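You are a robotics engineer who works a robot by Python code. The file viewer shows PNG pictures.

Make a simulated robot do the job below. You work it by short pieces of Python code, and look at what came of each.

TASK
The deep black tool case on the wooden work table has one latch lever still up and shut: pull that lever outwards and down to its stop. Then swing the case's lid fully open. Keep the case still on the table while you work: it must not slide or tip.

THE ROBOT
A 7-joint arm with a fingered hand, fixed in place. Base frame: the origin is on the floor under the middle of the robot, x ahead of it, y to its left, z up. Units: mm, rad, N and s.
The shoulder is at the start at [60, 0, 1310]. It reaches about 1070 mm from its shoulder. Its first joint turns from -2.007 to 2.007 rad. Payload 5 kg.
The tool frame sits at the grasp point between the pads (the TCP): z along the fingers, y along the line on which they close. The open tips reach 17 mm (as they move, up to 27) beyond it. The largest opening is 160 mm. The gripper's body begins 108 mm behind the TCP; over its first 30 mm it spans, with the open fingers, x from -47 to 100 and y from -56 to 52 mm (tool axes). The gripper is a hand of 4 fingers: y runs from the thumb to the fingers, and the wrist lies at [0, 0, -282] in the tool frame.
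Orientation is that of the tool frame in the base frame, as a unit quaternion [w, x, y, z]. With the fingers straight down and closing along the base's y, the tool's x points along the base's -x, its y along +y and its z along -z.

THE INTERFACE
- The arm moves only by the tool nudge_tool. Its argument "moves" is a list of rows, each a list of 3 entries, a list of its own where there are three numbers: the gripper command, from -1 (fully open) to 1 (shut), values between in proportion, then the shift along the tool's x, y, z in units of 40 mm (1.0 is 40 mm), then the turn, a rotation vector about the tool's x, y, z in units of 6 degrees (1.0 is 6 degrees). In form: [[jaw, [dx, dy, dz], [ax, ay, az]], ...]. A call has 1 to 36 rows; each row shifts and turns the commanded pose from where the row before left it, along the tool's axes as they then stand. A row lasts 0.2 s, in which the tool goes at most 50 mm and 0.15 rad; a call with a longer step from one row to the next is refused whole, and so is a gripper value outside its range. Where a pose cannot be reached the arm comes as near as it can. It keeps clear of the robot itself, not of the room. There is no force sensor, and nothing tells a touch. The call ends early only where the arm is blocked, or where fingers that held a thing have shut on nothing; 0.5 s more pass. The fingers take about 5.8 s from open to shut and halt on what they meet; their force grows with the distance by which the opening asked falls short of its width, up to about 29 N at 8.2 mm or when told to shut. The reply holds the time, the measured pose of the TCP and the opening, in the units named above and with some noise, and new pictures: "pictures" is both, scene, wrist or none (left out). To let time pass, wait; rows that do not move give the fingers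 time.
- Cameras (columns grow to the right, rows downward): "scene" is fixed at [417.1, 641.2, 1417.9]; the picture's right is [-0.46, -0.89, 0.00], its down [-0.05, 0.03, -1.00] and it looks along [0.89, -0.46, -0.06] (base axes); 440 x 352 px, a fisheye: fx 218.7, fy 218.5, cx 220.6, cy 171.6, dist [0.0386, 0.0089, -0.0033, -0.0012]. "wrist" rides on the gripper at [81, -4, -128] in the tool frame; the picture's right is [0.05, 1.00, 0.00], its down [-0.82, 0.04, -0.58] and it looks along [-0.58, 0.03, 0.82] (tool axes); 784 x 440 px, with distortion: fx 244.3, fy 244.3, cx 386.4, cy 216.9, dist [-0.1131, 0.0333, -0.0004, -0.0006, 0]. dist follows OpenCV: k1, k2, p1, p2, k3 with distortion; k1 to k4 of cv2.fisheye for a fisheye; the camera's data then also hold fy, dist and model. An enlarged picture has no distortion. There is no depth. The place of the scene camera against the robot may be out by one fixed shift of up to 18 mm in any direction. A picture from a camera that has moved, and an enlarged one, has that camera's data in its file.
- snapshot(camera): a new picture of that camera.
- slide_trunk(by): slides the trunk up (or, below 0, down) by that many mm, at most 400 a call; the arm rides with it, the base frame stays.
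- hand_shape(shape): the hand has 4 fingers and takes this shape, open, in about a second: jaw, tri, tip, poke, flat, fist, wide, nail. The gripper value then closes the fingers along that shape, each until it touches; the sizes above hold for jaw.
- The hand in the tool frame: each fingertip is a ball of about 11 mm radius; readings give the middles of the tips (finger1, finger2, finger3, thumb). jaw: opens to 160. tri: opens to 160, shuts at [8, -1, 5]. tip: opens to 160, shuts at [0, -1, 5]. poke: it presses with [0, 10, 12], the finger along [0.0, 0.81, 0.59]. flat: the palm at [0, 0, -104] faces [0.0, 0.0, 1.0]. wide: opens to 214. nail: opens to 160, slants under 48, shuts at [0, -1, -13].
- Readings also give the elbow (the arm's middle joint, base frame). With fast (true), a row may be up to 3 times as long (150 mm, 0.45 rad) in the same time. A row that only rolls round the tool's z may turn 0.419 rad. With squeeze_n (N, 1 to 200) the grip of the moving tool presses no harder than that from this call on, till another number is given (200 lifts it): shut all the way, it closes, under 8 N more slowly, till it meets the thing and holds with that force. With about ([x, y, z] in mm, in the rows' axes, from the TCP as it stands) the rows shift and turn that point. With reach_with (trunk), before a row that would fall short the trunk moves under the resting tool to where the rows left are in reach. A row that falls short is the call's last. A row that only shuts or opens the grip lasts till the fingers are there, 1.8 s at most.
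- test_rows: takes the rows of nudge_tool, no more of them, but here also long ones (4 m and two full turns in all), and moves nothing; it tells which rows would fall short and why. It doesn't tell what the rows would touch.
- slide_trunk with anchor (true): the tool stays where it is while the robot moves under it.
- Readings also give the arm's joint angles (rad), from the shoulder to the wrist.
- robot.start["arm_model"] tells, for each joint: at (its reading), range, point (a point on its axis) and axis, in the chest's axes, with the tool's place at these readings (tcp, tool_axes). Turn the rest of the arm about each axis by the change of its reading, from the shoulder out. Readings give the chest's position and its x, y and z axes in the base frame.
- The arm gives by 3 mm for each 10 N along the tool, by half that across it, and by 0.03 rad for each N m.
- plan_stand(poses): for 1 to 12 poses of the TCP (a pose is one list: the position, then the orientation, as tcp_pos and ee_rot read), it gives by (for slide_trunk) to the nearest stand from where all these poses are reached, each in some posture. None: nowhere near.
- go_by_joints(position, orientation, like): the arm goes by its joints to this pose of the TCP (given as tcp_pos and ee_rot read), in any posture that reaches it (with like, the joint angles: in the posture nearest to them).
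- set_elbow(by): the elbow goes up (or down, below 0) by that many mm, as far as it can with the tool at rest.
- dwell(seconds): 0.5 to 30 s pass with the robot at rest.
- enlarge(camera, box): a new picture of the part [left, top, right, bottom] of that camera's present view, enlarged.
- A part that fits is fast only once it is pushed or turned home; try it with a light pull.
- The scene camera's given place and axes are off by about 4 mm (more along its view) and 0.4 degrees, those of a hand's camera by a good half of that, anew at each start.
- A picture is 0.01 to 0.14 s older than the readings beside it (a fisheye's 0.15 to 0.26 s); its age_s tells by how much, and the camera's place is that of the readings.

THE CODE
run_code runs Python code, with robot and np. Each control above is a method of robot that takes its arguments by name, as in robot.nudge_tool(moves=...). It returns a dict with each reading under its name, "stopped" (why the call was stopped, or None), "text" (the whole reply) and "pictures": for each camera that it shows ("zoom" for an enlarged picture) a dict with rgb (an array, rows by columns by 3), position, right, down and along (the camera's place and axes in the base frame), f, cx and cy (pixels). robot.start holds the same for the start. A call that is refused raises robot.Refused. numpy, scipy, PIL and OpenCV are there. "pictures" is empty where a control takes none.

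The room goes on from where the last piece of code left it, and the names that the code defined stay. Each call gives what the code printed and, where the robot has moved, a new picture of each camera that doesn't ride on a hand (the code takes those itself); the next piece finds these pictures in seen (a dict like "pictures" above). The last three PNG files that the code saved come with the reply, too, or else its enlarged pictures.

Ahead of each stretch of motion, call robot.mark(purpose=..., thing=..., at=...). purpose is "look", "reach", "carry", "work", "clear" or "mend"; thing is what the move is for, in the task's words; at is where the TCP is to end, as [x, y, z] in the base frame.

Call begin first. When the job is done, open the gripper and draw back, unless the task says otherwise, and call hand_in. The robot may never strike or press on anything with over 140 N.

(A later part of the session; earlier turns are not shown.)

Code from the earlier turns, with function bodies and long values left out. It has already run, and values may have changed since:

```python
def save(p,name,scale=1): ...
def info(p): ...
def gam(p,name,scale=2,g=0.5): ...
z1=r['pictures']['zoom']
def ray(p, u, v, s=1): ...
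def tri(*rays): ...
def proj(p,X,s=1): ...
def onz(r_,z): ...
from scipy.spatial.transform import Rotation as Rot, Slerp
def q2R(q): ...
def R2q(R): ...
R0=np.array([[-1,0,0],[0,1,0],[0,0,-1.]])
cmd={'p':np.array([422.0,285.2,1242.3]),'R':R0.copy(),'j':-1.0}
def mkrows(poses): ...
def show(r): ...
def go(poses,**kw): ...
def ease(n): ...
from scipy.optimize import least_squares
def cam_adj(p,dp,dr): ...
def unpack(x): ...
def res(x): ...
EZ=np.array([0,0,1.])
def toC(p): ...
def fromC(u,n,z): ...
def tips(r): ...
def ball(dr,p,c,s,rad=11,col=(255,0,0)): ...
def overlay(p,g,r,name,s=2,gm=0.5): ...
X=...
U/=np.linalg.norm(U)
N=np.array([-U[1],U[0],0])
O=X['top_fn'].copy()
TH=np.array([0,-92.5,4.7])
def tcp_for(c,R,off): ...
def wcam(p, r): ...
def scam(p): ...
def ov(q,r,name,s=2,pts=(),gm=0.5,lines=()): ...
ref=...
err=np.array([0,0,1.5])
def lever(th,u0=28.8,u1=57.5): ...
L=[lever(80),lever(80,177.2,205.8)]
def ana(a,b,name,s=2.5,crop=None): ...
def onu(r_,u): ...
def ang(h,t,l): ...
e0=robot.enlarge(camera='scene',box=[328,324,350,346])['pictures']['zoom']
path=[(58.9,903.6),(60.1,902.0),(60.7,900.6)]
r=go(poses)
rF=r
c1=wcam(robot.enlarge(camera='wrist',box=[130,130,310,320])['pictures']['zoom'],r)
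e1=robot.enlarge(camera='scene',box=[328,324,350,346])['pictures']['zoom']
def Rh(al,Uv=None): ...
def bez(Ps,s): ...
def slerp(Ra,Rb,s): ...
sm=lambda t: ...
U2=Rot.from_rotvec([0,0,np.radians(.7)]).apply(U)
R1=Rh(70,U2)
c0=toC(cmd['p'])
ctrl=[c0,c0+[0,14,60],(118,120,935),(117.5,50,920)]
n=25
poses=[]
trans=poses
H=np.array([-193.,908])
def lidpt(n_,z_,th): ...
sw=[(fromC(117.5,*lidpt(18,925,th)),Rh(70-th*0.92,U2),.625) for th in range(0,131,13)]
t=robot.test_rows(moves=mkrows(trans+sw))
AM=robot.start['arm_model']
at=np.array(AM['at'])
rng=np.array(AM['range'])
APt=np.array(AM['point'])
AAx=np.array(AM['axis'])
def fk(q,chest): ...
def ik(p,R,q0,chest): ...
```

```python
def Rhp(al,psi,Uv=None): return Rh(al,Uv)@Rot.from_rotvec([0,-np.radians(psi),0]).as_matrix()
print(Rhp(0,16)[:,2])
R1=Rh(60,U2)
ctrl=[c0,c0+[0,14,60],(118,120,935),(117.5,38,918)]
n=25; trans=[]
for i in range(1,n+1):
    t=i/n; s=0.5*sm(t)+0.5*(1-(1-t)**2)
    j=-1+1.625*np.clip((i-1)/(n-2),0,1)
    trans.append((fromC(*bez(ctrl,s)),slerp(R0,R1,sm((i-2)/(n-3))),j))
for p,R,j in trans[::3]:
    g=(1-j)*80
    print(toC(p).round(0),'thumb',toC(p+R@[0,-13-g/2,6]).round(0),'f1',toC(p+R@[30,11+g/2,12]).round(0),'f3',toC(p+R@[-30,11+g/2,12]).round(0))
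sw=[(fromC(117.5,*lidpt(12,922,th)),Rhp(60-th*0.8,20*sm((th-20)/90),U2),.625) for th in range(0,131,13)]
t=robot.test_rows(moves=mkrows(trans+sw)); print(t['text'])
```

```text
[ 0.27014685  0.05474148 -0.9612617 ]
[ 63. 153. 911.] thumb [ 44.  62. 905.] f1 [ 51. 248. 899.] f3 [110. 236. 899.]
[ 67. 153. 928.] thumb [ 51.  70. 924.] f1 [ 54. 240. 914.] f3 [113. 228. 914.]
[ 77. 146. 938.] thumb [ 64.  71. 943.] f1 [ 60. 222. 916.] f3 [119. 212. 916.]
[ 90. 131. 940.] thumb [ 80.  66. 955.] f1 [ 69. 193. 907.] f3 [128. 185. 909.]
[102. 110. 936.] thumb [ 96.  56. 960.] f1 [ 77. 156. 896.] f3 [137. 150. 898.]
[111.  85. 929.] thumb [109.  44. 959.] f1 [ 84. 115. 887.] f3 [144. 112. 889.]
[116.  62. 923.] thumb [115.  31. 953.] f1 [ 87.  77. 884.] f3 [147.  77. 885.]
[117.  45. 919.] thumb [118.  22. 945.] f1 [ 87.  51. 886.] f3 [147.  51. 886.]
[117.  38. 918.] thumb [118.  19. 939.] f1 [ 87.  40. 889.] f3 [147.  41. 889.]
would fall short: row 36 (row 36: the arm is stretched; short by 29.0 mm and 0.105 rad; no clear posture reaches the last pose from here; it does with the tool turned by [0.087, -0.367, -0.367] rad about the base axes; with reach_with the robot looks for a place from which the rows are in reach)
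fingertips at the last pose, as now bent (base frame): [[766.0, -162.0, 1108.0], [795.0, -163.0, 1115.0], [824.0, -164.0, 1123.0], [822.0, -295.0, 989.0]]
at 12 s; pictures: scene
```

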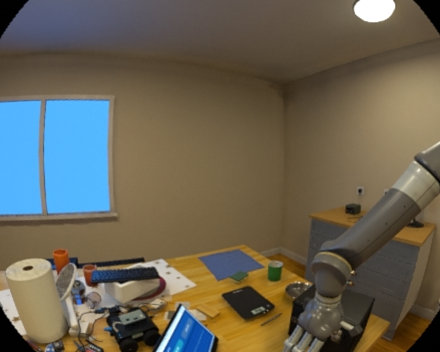

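```python
ctrl=[c0,c0+[0,14,60],(118,120,935),(117.5,42,923)]
n=25; trans=[]
for i in range(1,n+1):
    t=i/n; s=0.5*sm(t)+0.5*(1-(1-t)**2)
    j=-1+1.625*np.clip((i-1)/(n-2),0,1)
    trans.append((fromC(*bez(ctrl,s)),slerp(R0,R1,sm((i-2)/(n-3))),j))
robot.mark(purpose='reach',thing="case's lid",at=[float(x) for x in fromC(117.5,16,926)])
r=go(trans,pictures='wrist'); rG=r; print([toC(x).round(1) for x in tips(r)])
gam(r['pictures']['wrist'],'w2.png',2)
g1=wcam(robot.enlarge(camera='wrist',box=[290,130,500,300])['pictures']['zoom'],r); ov(g1,r,'g1.png',2,ref,lines=L)
g2=scam(robot.enlarge(camera='scene',box=[285,275,380,352])['pictures']['zoom']); ov(g2,r,'g2.png',2.5,ref,lines=L)
```

```text
stopped None
t 17.8
tcp_pos [732.7, 140.3, 924.6]
ee_rot [0.052, -0.091, 0.861, -0.497]
finger_gap 30.0
fingertips [[29.8, 25.3, 6.2], [0.8, 26.3, 5.5], [-29.6, 25.6, 6.2], [0.6, -24.9, 4.3]]
joint angles [-0.702, 1.627, -0.51, 0.611, -0.941, 1.686, -1.508]
elbow [365.6, 234.4, 1253.0]
chest position [-1.3, 0.2, 1308.0]
cmd [733.6 138.5 923. ] err [-0.9  1.8  1.6] [ 0.    0.05 -0.12]
[array([ 87.1,  50.9, 899.6]), array([116.1,  52.3, 899.1]), array([146.5,  51.6, 899.3]), array([116.6,  27.7, 944. ])]
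at 18 s; pictures: scene, w2.png, g1.png, g2.png
```

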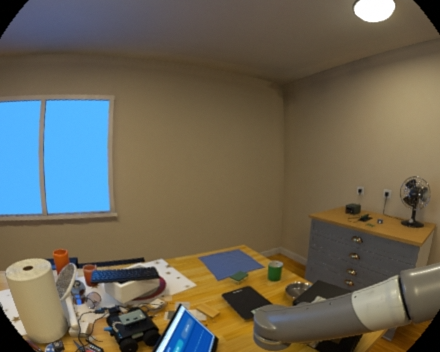

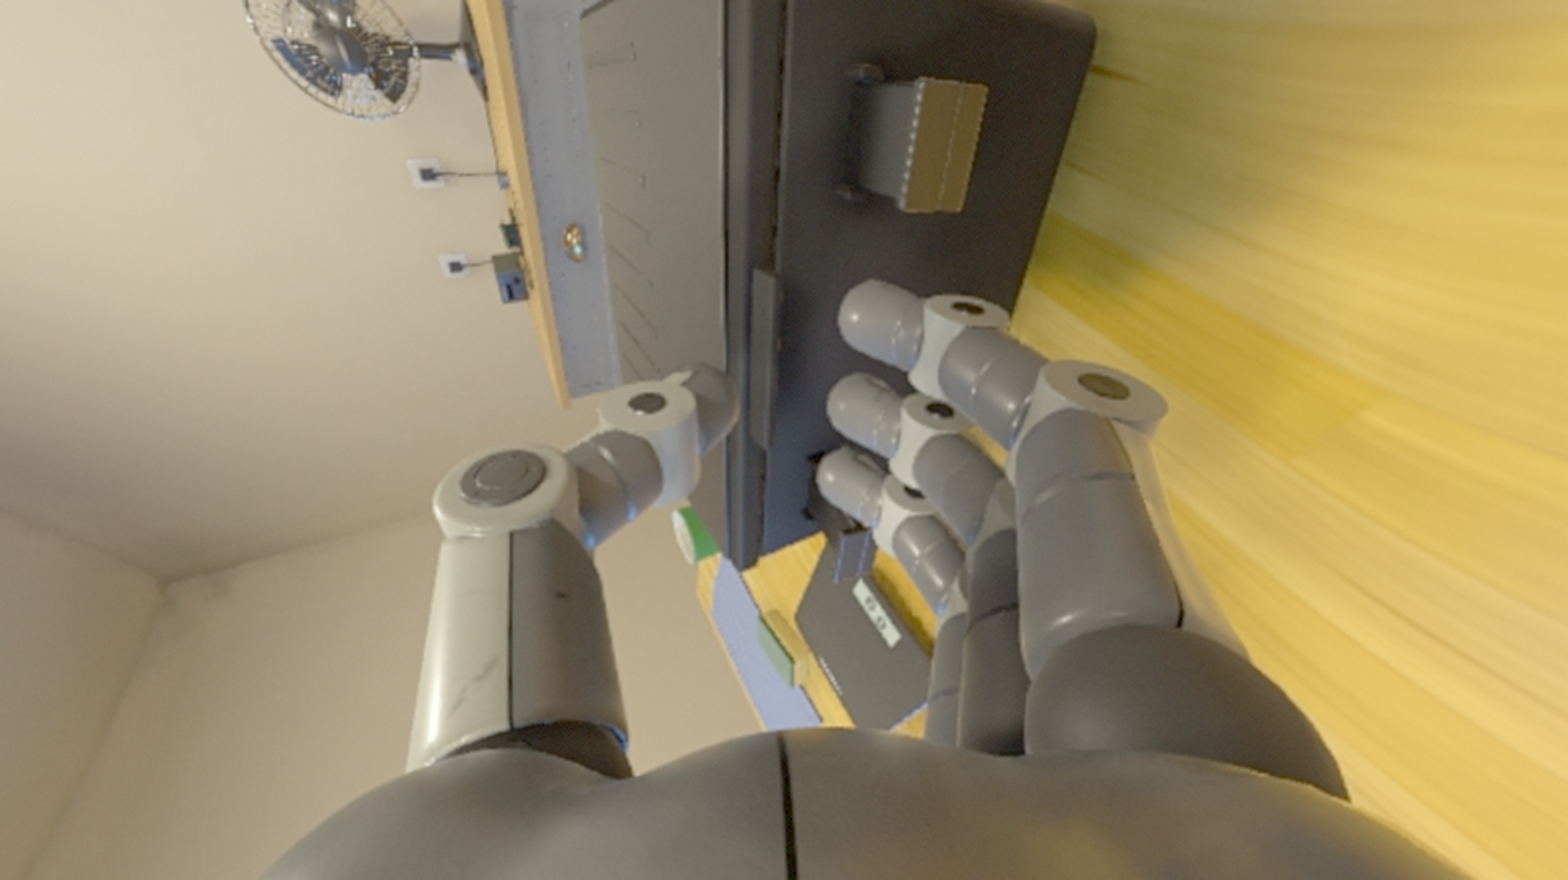

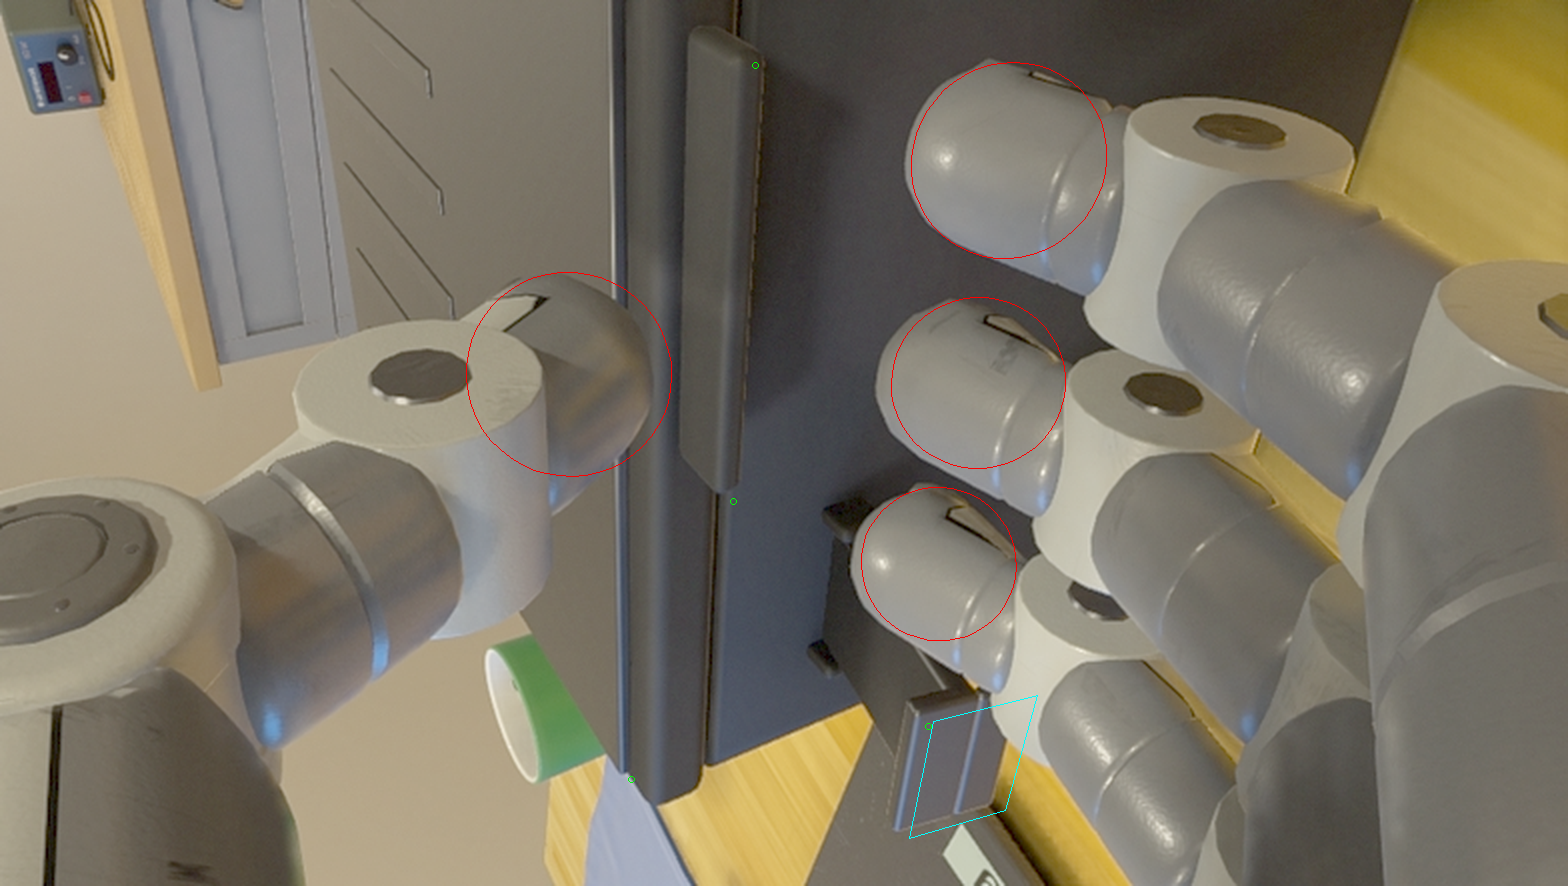

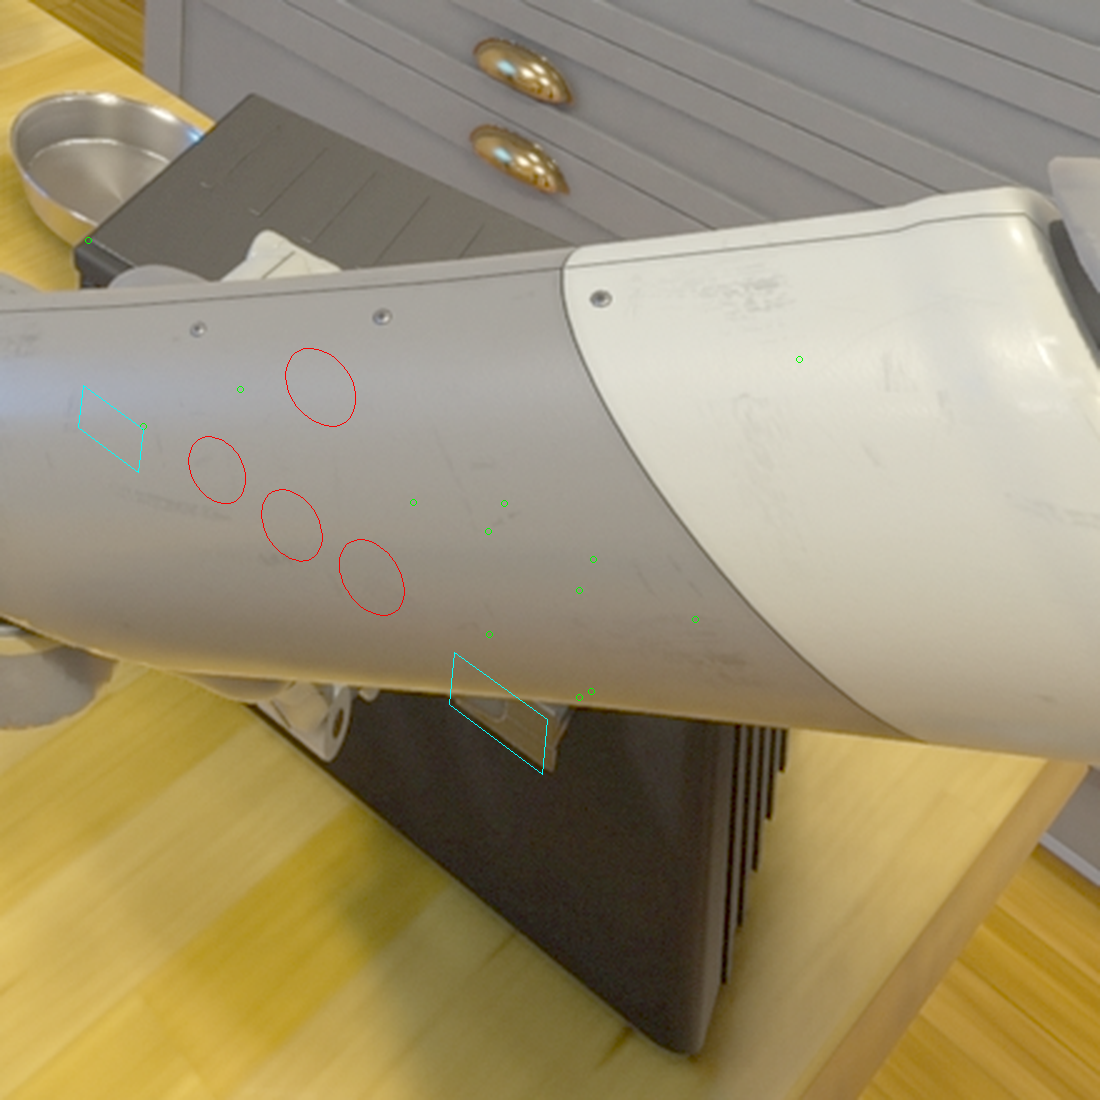

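```python
g3=wcam(robot.enlarge(camera='wrist',box=[280,0,520,160])['pictures']['zoom'],r); ov(g3,r,'g3.png',2,ref+[X['rib1'],X['rib2']],lines=L)
g4=wcam(robot.enlarge(camera='wrist',box=[350,115,430,175])['pictures']['zoom'],r); ov(g4,r,'g4.png',2,ref)
ana(z1,g2,'g5.png',3)
```

```text
at 18 s; pictures: g3.png, g4.png, g5.png
```

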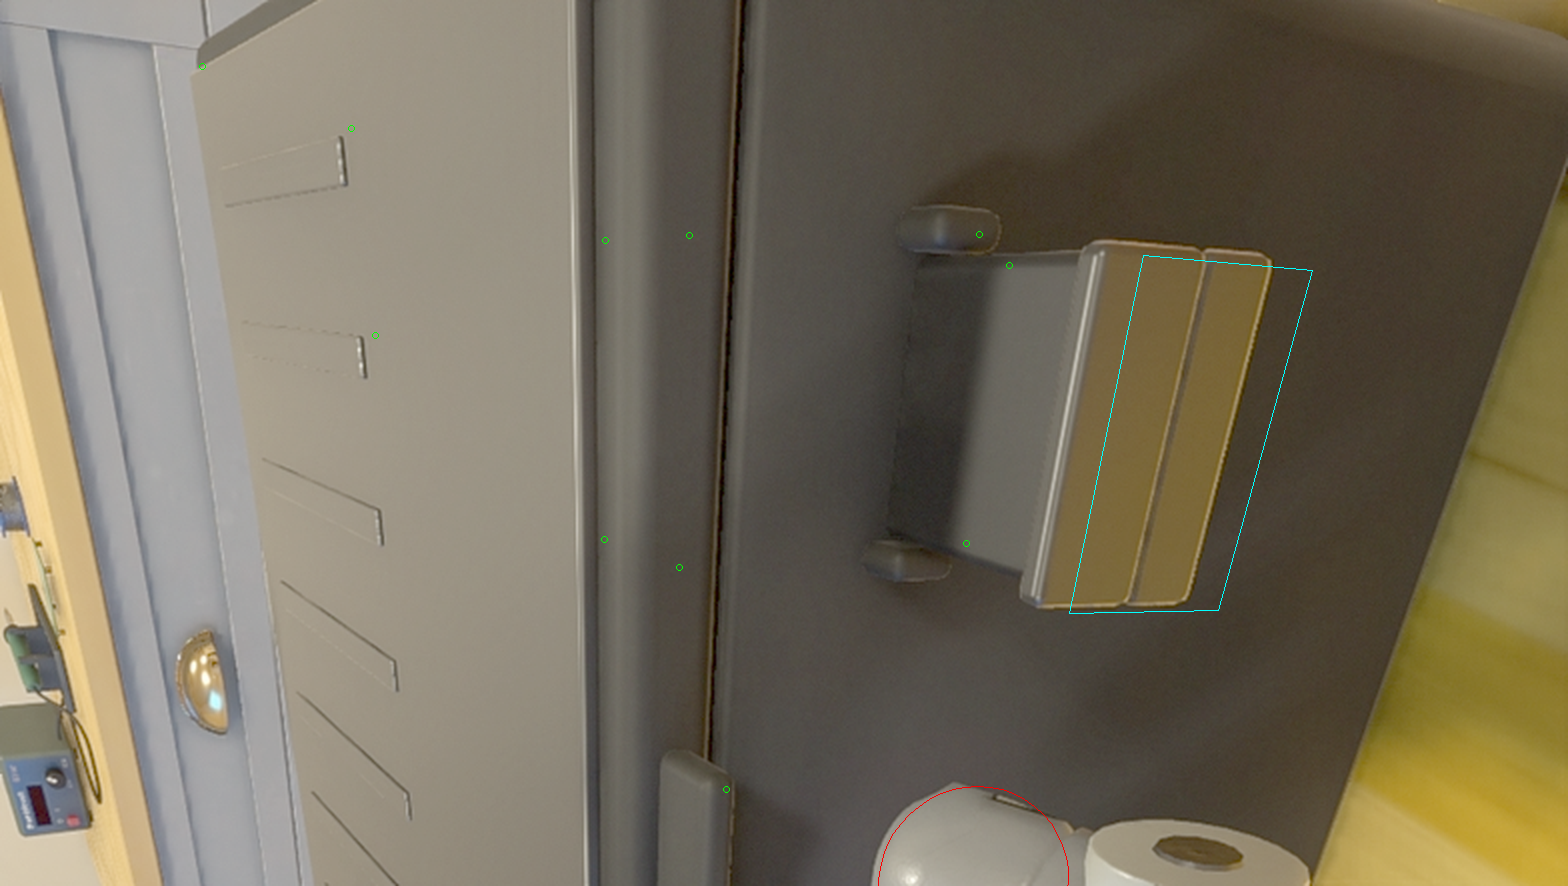

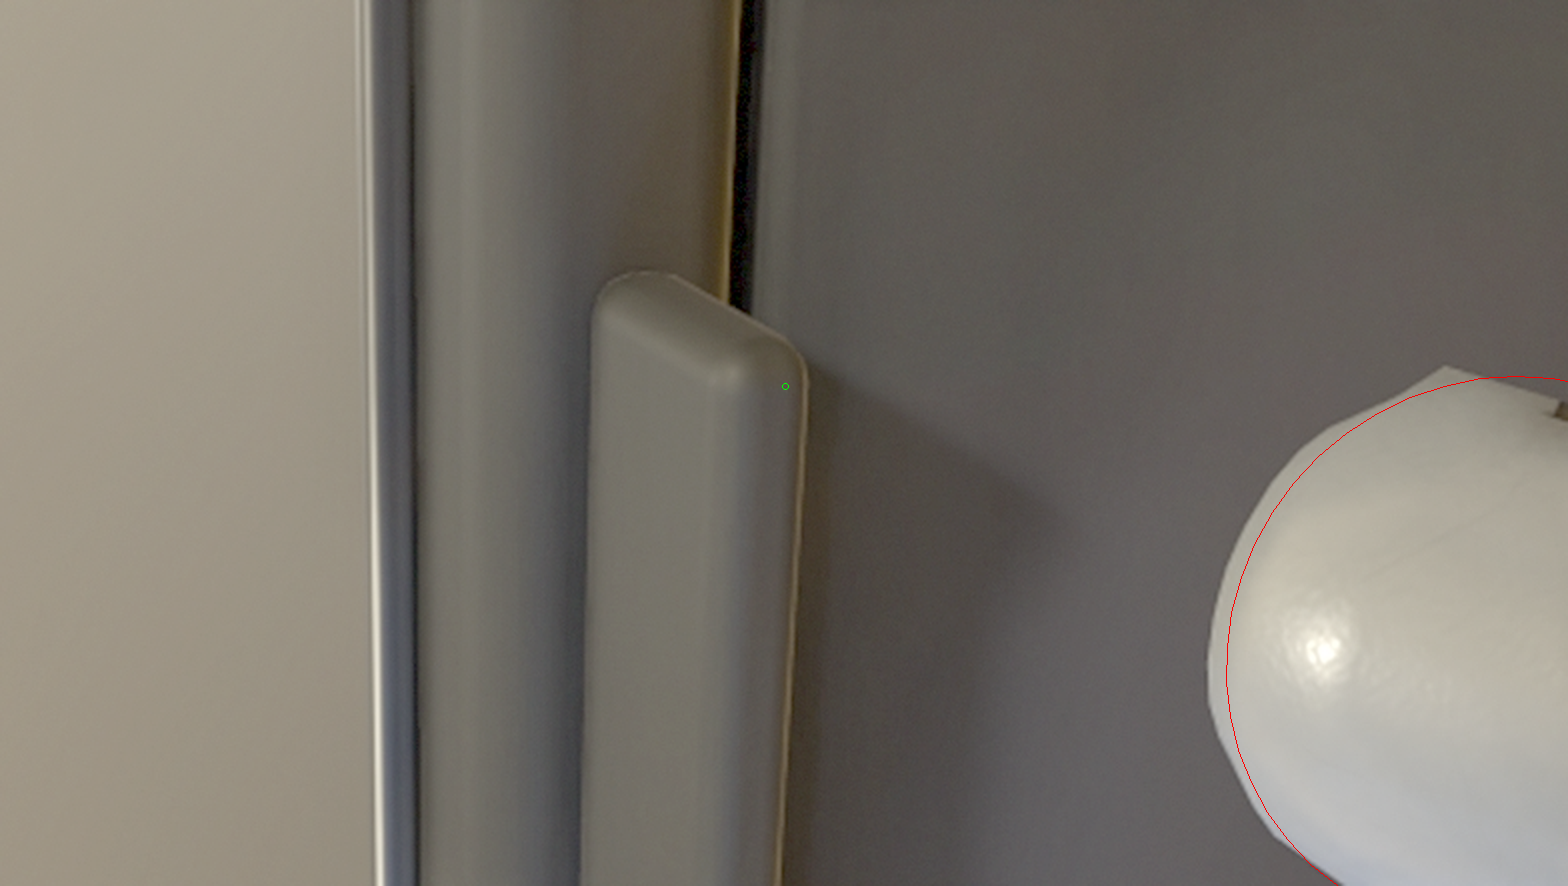

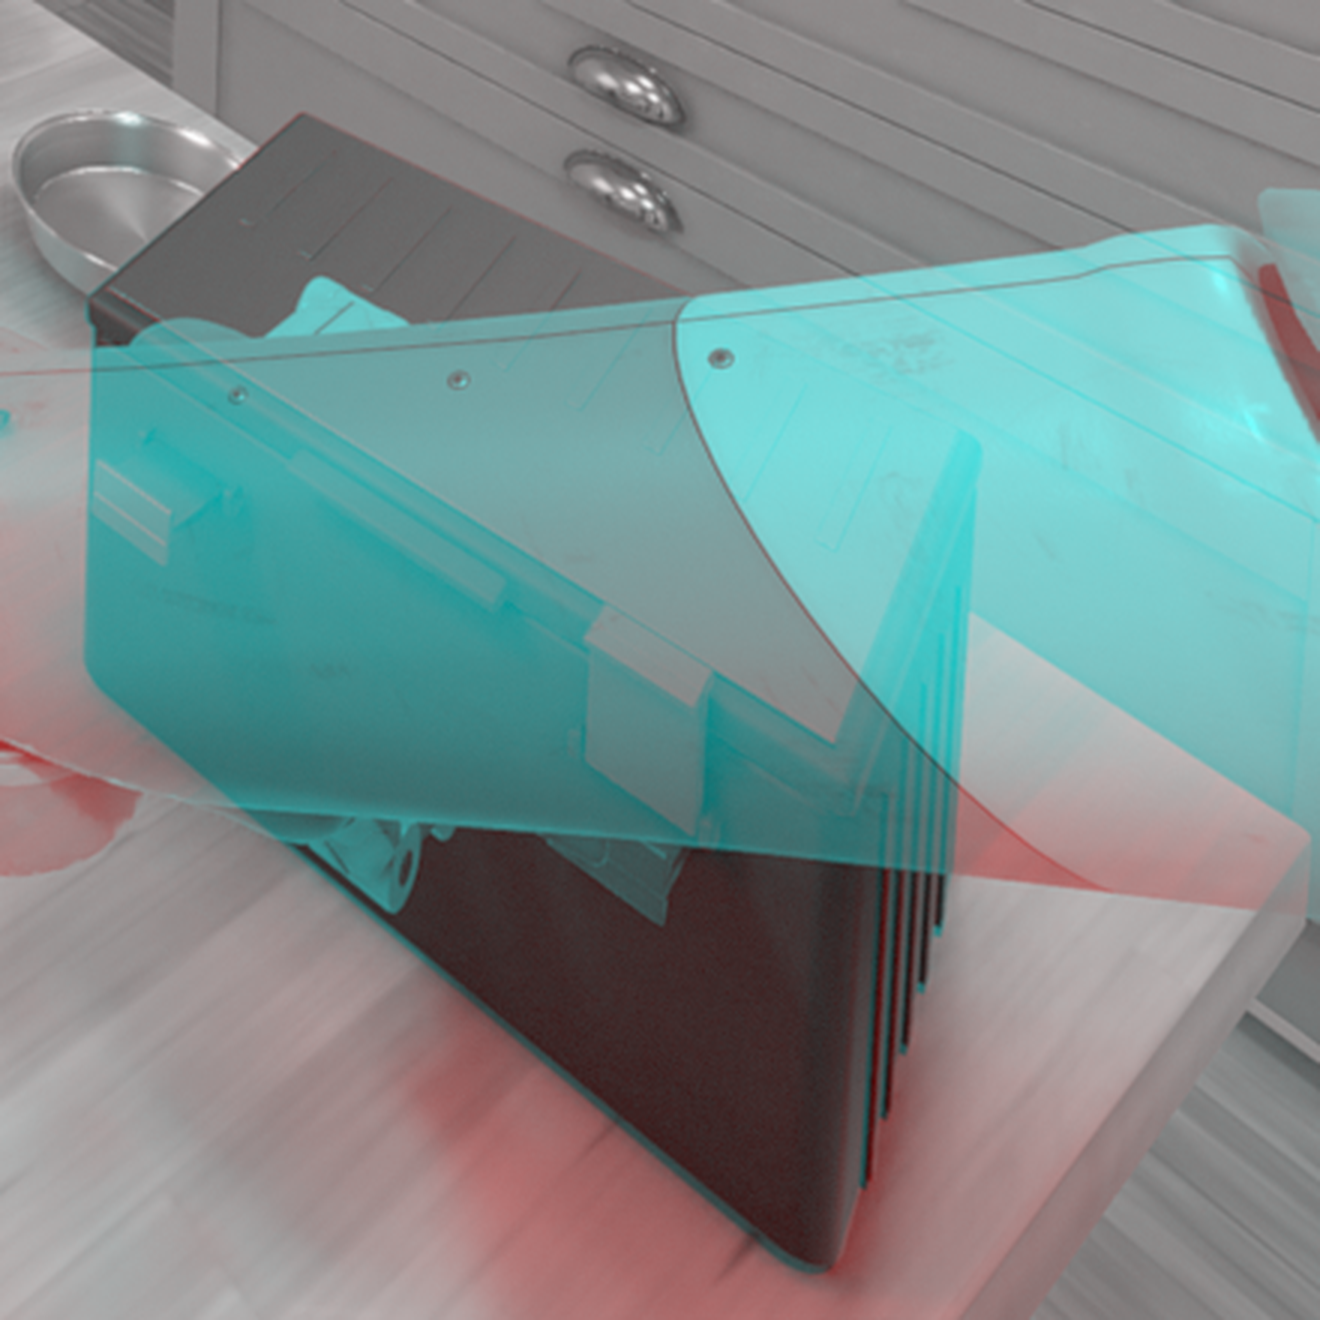

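```python
sz1=scam(z1)
for a,b,z in [((254,97),(252,94),921),((680,1060),(686,1053),755),((72,252),(74,250),915),((720,992),(724,985),772),((782,782),(783,772),772)]:
    A=toC(onz(ray(sz1,*a,2.5),z));B=toC(onz(ray(g2,*b,2.5),z)); print(A.round(1),(B-A).round(1))
XC={k:toC(v) for k,v in X.items()}
def levpt(u,a,b,th):
    c,s=np.cos(np.radians(th)),np.sin(np.radians(th)); return np.array([u,13.3+a*c+b*s,880.3-a*s+b*c])
def f(x):
    T=lambda c: fromC(*(Rot.from_rotvec(np.radians(x[3:6])).apply(np.array(c)-[117.5,10,915])+[117.5,10,915]+x[:3]))
    ob=[(g3,XC['top_bn'],(192,75),2),(g1,XC['top_ff'],(622,771),2),(g3,XC['lug_n'],(950,229),4),(g3,(60.5,12.7,880.3),(906,561),4),
     (g3,levpt(28.8,-9.2,43.7,x[6]),(1097,250),3),(g3,levpt(57.5,-9.2,43.7,x[6]),(1037,605),3),(g3,levpt(57.5,9.4,43.7,x[6]),(1188,601),3),(g3,levpt(28.8,9.4,43.7,x[6]),(1271,259),3),
     (g1,levpt(177.2,-9.2,43.7,x[7]),(915,712),3),(g1,levpt(205.7,-9.2,43.7,x[7]),(897,830),3),(g1,levpt(205.7,9.4,43.7,x[7]),(991,806),3),(g1,XC['o_lug_n'],(848,516),6)]
    out=[(proj(p,T(c),2)-uv)/s for p,c,uv,s in ob]
    for p,uv in [(g3,(573,20)),(g3,(580,500)),(g1,(612,200))]:
        o,d=ray(p,*uv,2); a=T(XC['top_fn']); e=T(XC['top_ff'])-a; nn=np.cross(d,e); out.append([(a-o)@nn/np.linalg.norm(nn)/.25])
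    return np.r_[np.concatenate(out),x[2]/2,x[3]/.3,x[4]/.3]
s=least_squares(f,[0,0,0,0,0,0,78,78]); print(s.x.round(2),s.cost)
xs=s.x
Q=Rot.from_rotvec([0,0,np.radians(xs[5])])
O_old,U_old,N_old=O.copy(),U.copy(),N.copy()
On=fromC(*(Q.apply(-np.array([117.5,10,0]))+[117.5,10,0]+xs[:3]*[1,1,0]))
U,N,O=Q.apply(U),Q.apply(N),On
print('tips',[toC(x).round(1) for x in tips(rG)],'cam',toC(g4['position']))
def onn(r_,n_):
    o,d=r_; t=(n_-(o-O)@N)/(d@N); return toC(o+t*d).round(1)
print('lid bottom',onn(ray(g4,735,150,2),9.3),'body top',onn(ray(g4,760,150,2),8.5),'lip root top',onn(ray(g4,588,500,2),9.3),'lip outer top',onn(ray(g4,728,500,2),22),'lip outer bottom',onn(ray(g4,803,500,2),22.3))
print('lever/wall', [onn(ray(g3,905,380,2),n_) for n_ in (7,9,11)], 'lug root',[onn(ray(g3,899,229,2),n_) for n_ in (7,9)])
print('wall bottom',[onn(ray(g3,1470,455,2),n_) for n_ in (5,7,9,11)])
```

```text
[ 237.8 -184.4  921. ] [ 2.1 -1.9  0. ]
[ -2.9   2.  755. ] [-1.  -4.2  0. ]
[241.6   5.  915. ] [ 0.1 -2.1  0. ]
[ -9.8 -18.  772. ] [-0.4 -3.7  0. ]
[  -9.7 -126.8  772. ] [ 0.6 -5.3  0. ]
[-0.1  -2.85  1.41  0.11  0.21  0.32 79.83 79.59] 6.466602510577357
tips [array([ 87.5,  53.9, 899.6]), array([116.4,  55.1, 899.1]), array([146.8,  54.3, 899.3]), array([116.8,  30.6, 944. ])] cam [ 35.44749088 151.94739568 994.54374016]
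lid bottom [ 77.9   9.3 909.6] body top [ 78.2   8.5 907.7] lip root top [ 93.3   9.3 916.8] lip outer top [ 89.1  22.  916.7] lip outer bottom [ 89.5  22.3 912.9]
lever/wall [array([ 40.5,   7. , 881.4]), array([ 40.4,   9. , 883. ]), array([ 40.4,  11. , 884.6])] lug root [array([ 25.6,   7. , 885. ]), array([ 25.7,   9. , 886.5])]
wall bottom [array([ 48.9,   5. , 750.4]), array([ 48.7,   7. , 753.7]), array([ 48.5,   9. , 757. ]), array([ 48.3,  11. , 760.4])]
at 18 s; pictures: none, as the robot has not moved
```

```python
FT=np.array([0.3,25.3,6.2])
err=np.array(rG['tcp_pos'])-cmd['p']
H=np.array([-193.,909])
print(toC(cmd['p']+err+cmd['R']@FT))
R1b=Rh(60)
ent=[(51,898.6),(44,897.4),(35,897.0),(27.5,897.0),(23.3,897.4),(22.2,899.0)]
poses=[(tcp_for((117.3,n_,z_),R1b,FT)-err,slerp(cmd['R'],R1b,min(1,(i+1)/3)),.625) for i,(n_,z_) in enumerate(ent)]
r=go(poses); rH=r; print([toC(x).round(1) for x in tips(r)])
h1=wcam(robot.enlarge(camera='wrist',box=[310,120,500,290])['pictures']['zoom'],r)
def lidlines(th,dz=1.4):
    P=lambda u,n_,z_: fromC(u,*lidpt(n_,z_+dz,th))
    return [[P(0,0,922.2),P(235.5,0,922.2),P(235.5,-182.8,922.2),P(0,-182.8,922.2),P(0,0,922.2)],[P(83,9.3,915.4),P(83,22.3,915.4),P(152,22.3,915.4),P(152,9.3,915.4)],[P(-9.3,-192,908.2),P(-9.3,9.3,908.2),P(244.8,9.3,908.2),P(244.8,-192,908.2)]]
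ov(h1,r,'h1.png',2,lines=lidlines(0))
```

```text
[116.95801149  54.01349922 899.58955728]
stopped None
t 19.5
tcp_pos [739.6, 107.7, 924.1]
ee_rot [0.052, -0.089, 0.862, -0.497]
finger_gap 31.2
fingertips [[29.8, 25.3, 6.2], [0.8, 26.3, 5.5], [-29.7, 25.4, 6.2], [0.0, -27.0, 3.3]]
joint angles [-0.684, 1.583, -0.503, 0.717, -0.929, 1.581, -1.452]
elbow [375.6, 228.7, 1272.3]
chest position [-1.4, 0.1, 1308.0]
cmd [740.3 107.5 922.4] err [-0.7  0.2  1.7] [ 0.07 -0.05  0.06]
[array([ 87.6,  20.7, 899.1]), array([116.6,  21.8, 898.6]), array([147.1,  20.8, 899. ]), array([117.4,  -3. , 945.8])]
at 19 s; pictures: scene, h1.png
```

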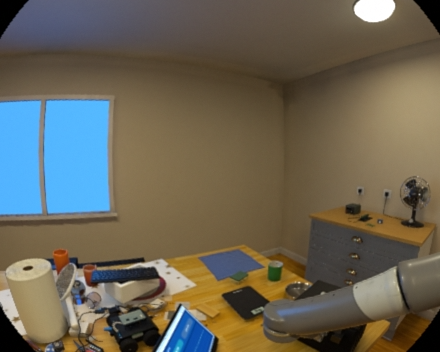

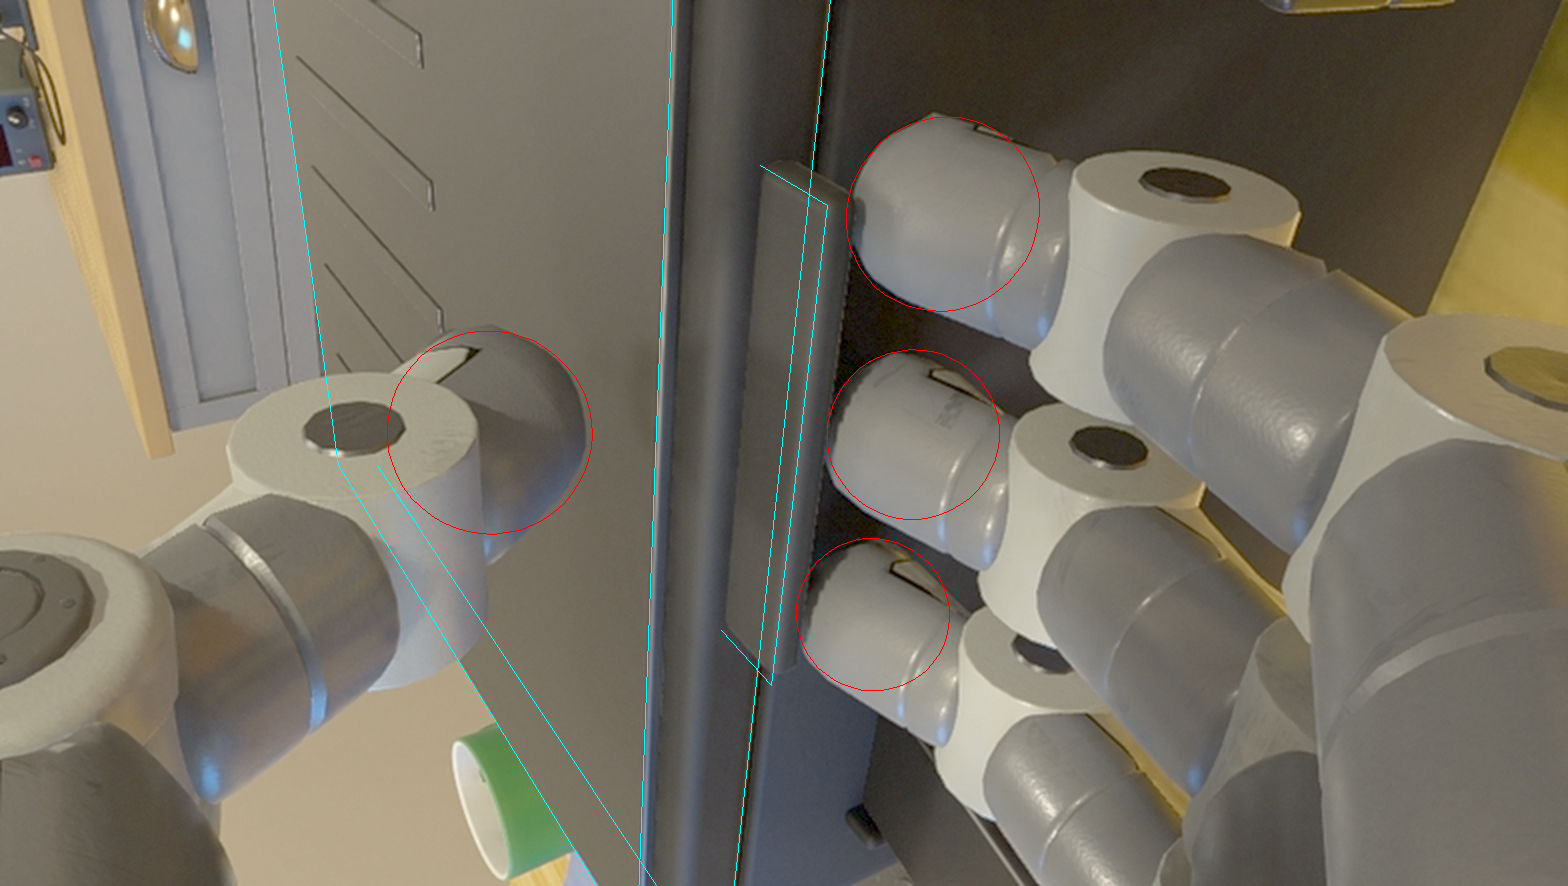

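```python
err=np.array(rH['tcp_pos'])-cmd['p']
f0=toC(cmd['p']+err+cmd['R']@FT); print(f0)
def lidpose(th,n_,z_,al,psi=0,ft=FT,j=.625,u=117.3):
    R=Rhp(al,psi); return (tcp_for((u,*lidpt(n_,z_,th)),R,ft)-err,R,j)
poses=[]
for i,s in enumerate(ease(11)):
    th=25*s
    poses.append(lidpose(th,f0[1]-1.0*sm((th-8)/15),f0[2]+2.5*min(1,(i+1)/2),60-th))
robot.mark(purpose='work',thing="case's lid",at=[float(x) for x in lidpose(105,18,901,-35)[0]])
r=go(poses,pictures='wrist'); rI=r; print([toC(x).round(1) for x in tips(r)])
gam(r['pictures']['wrist'],'w3.png',2)
i1=wcam(robot.enlarge(camera='wrist',box=[310,120,500,290])['pictures']['zoom'],r); ov(i1,r,'i1.png',2,lines=lidlines(25))
i2=scam(robot.enlarge(camera='scene',box=[285,265,385,352])['pictures']['zoom']); ov(i2,r,'i2.png',2.5,lines=lidlines(25)+[lever(80),lever(80,177.2,205.8)])
```

```text
[117.11073803  20.69361666 899.08955728]
stopped None
t 22.0
tcp_pos [744.2, 80.7, 1011.3]
ee_rot [0.03, -0.097, 0.948, -0.3]
finger_gap 30.2
fingertips [[29.8, 25.3, 6.2], [0.2, 25.3, 7.2], [-29.4, 25.8, 6.0], [0.0, -27.0, 3.3]]
joint angles [-0.518, 1.11, -0.304, 1.152, -0.726, 1.222, -1.527]
elbow [380.7, 170.5, 1445.6]
chest position [-1.3, 0.3, 1308.0]
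cmd [ 746.2   80.4 1010.1] err [-2.   0.3  1.2] [-0.13  0.05 -0.11]
[array([ 86.6,   3.2, 991.7]), array([116.2,   2.6, 990.9]), array([145.8,   3.6, 991.5]), array([ 116.4,  -37.9, 1024.1])]
at 22 s; pictures: scene, w3.png, i1.png, i2.png
```

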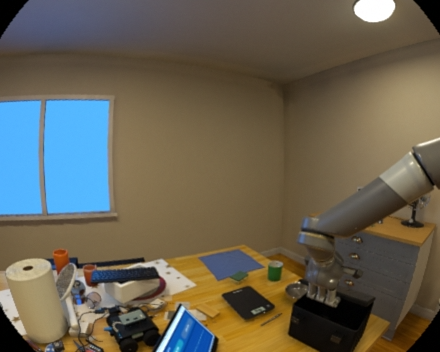

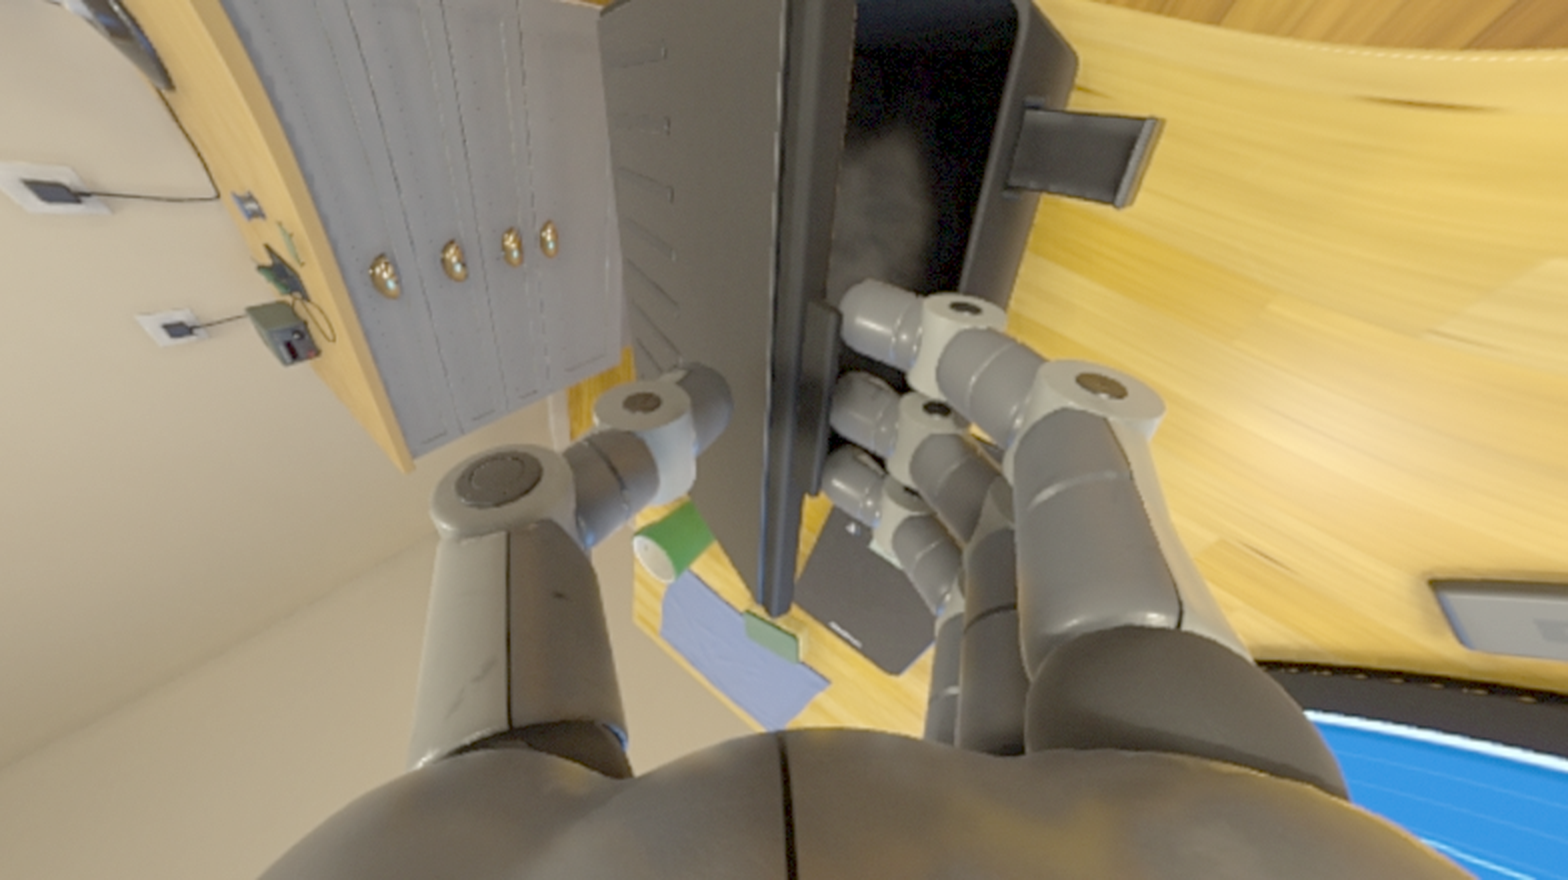

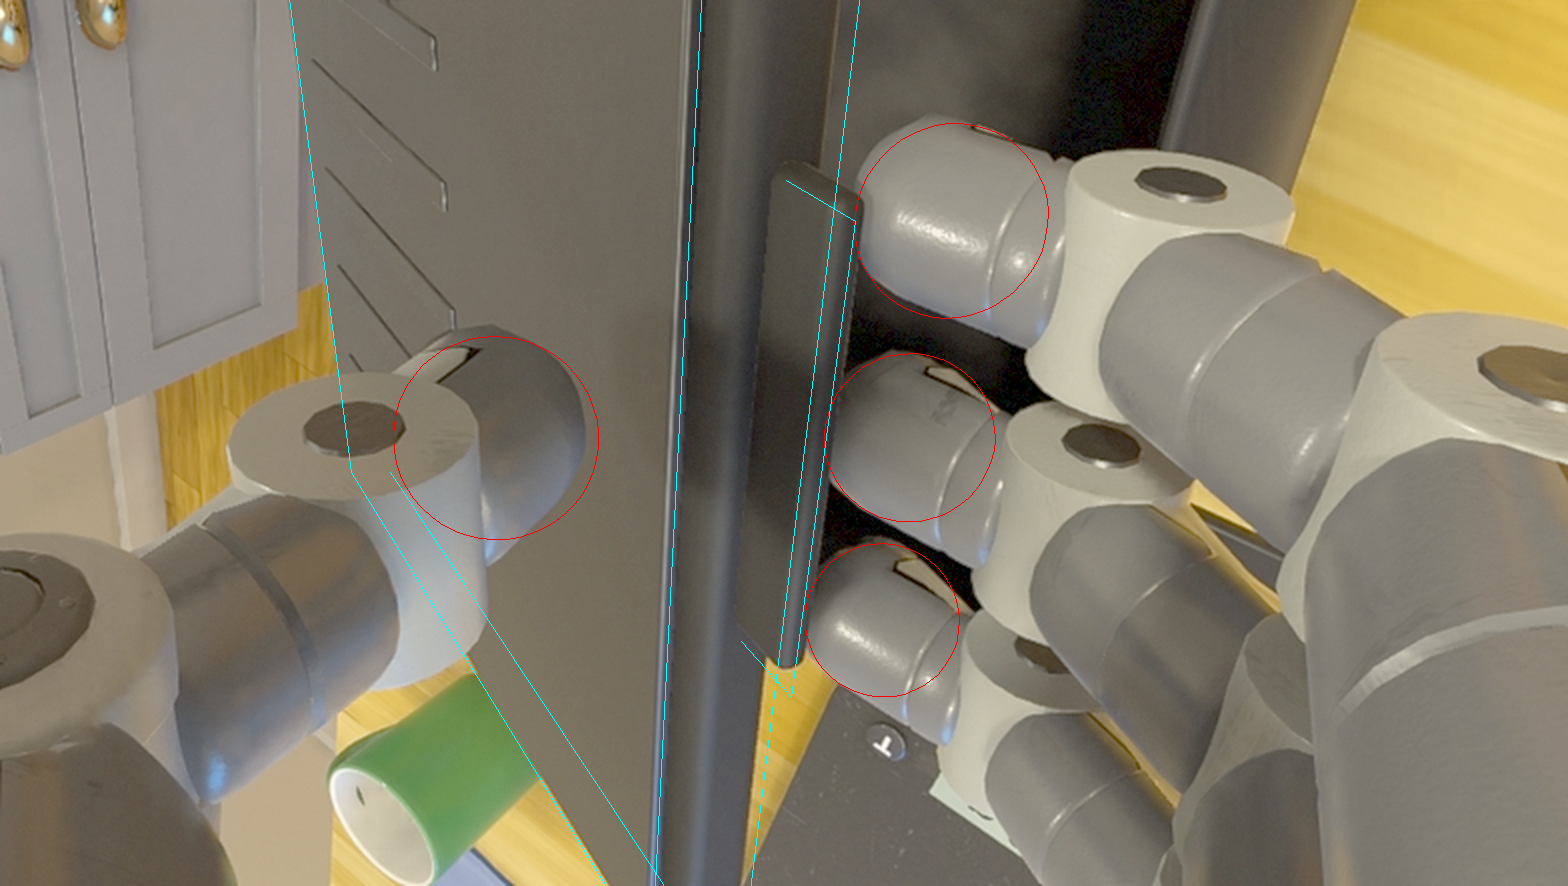

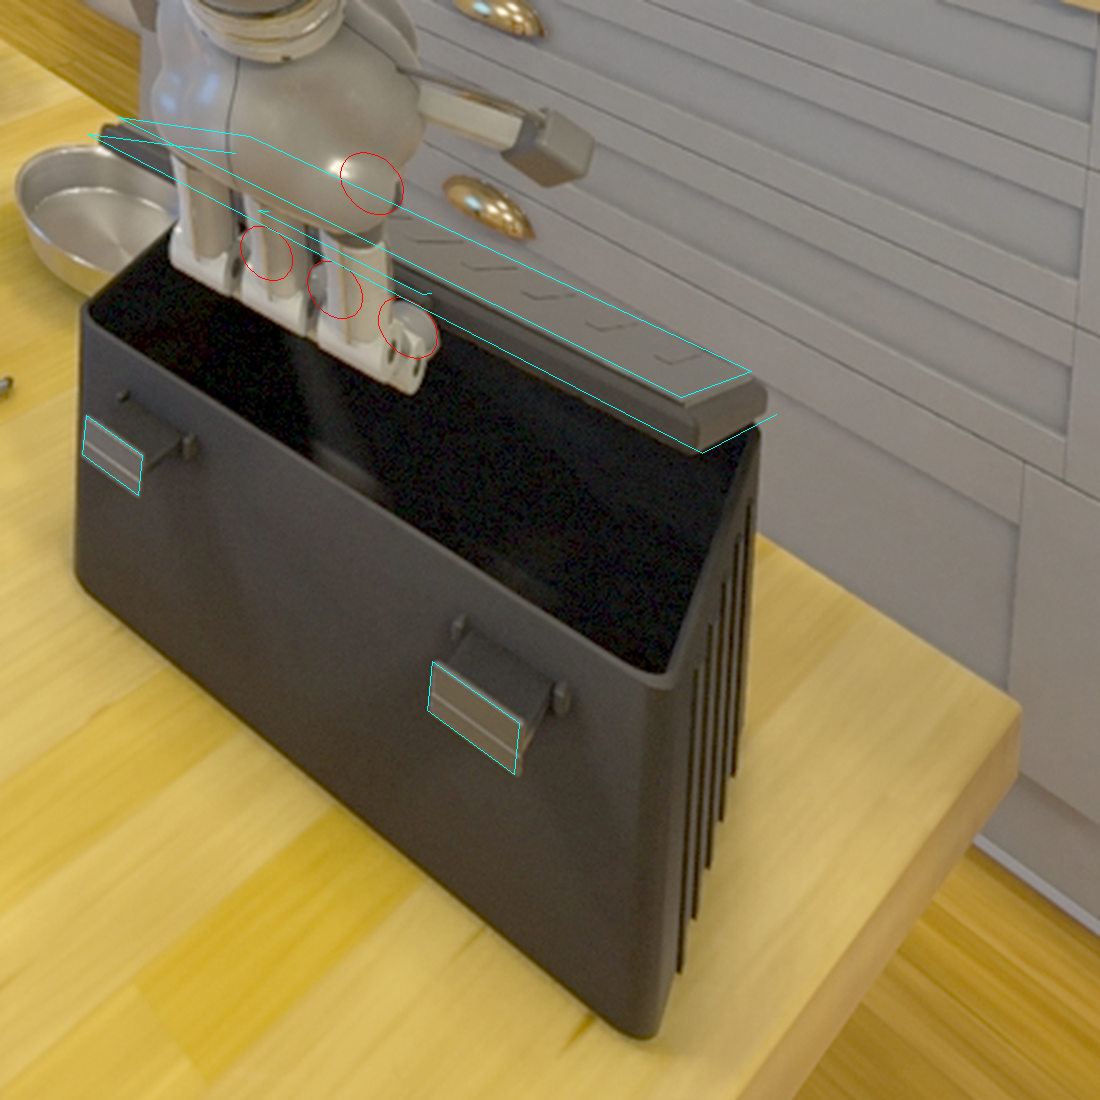

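```python
i3=wcam(robot.enlarge(camera='wrist',box=[280,0,590,160])['pictures']['zoom'],r); ov(i3,r,'i3.png',2,lines=lidlines(25)+[lever(80)])
i4=wcam(robot.enlarge(camera='wrist',box=[340,230,440,320])['pictures']['zoom'],r); ov(i4,r,'i4.png',2,lines=lidlines(25))
i5=scam(robot.enlarge(camera='scene',box=[345,285,380,320])['pictures']['zoom']); ov(i5,None,'i5.png',2.5,lines=lidlines(25,0))
```

```text
at 22 s; pictures: i3.png, i4.png, i5.png
```

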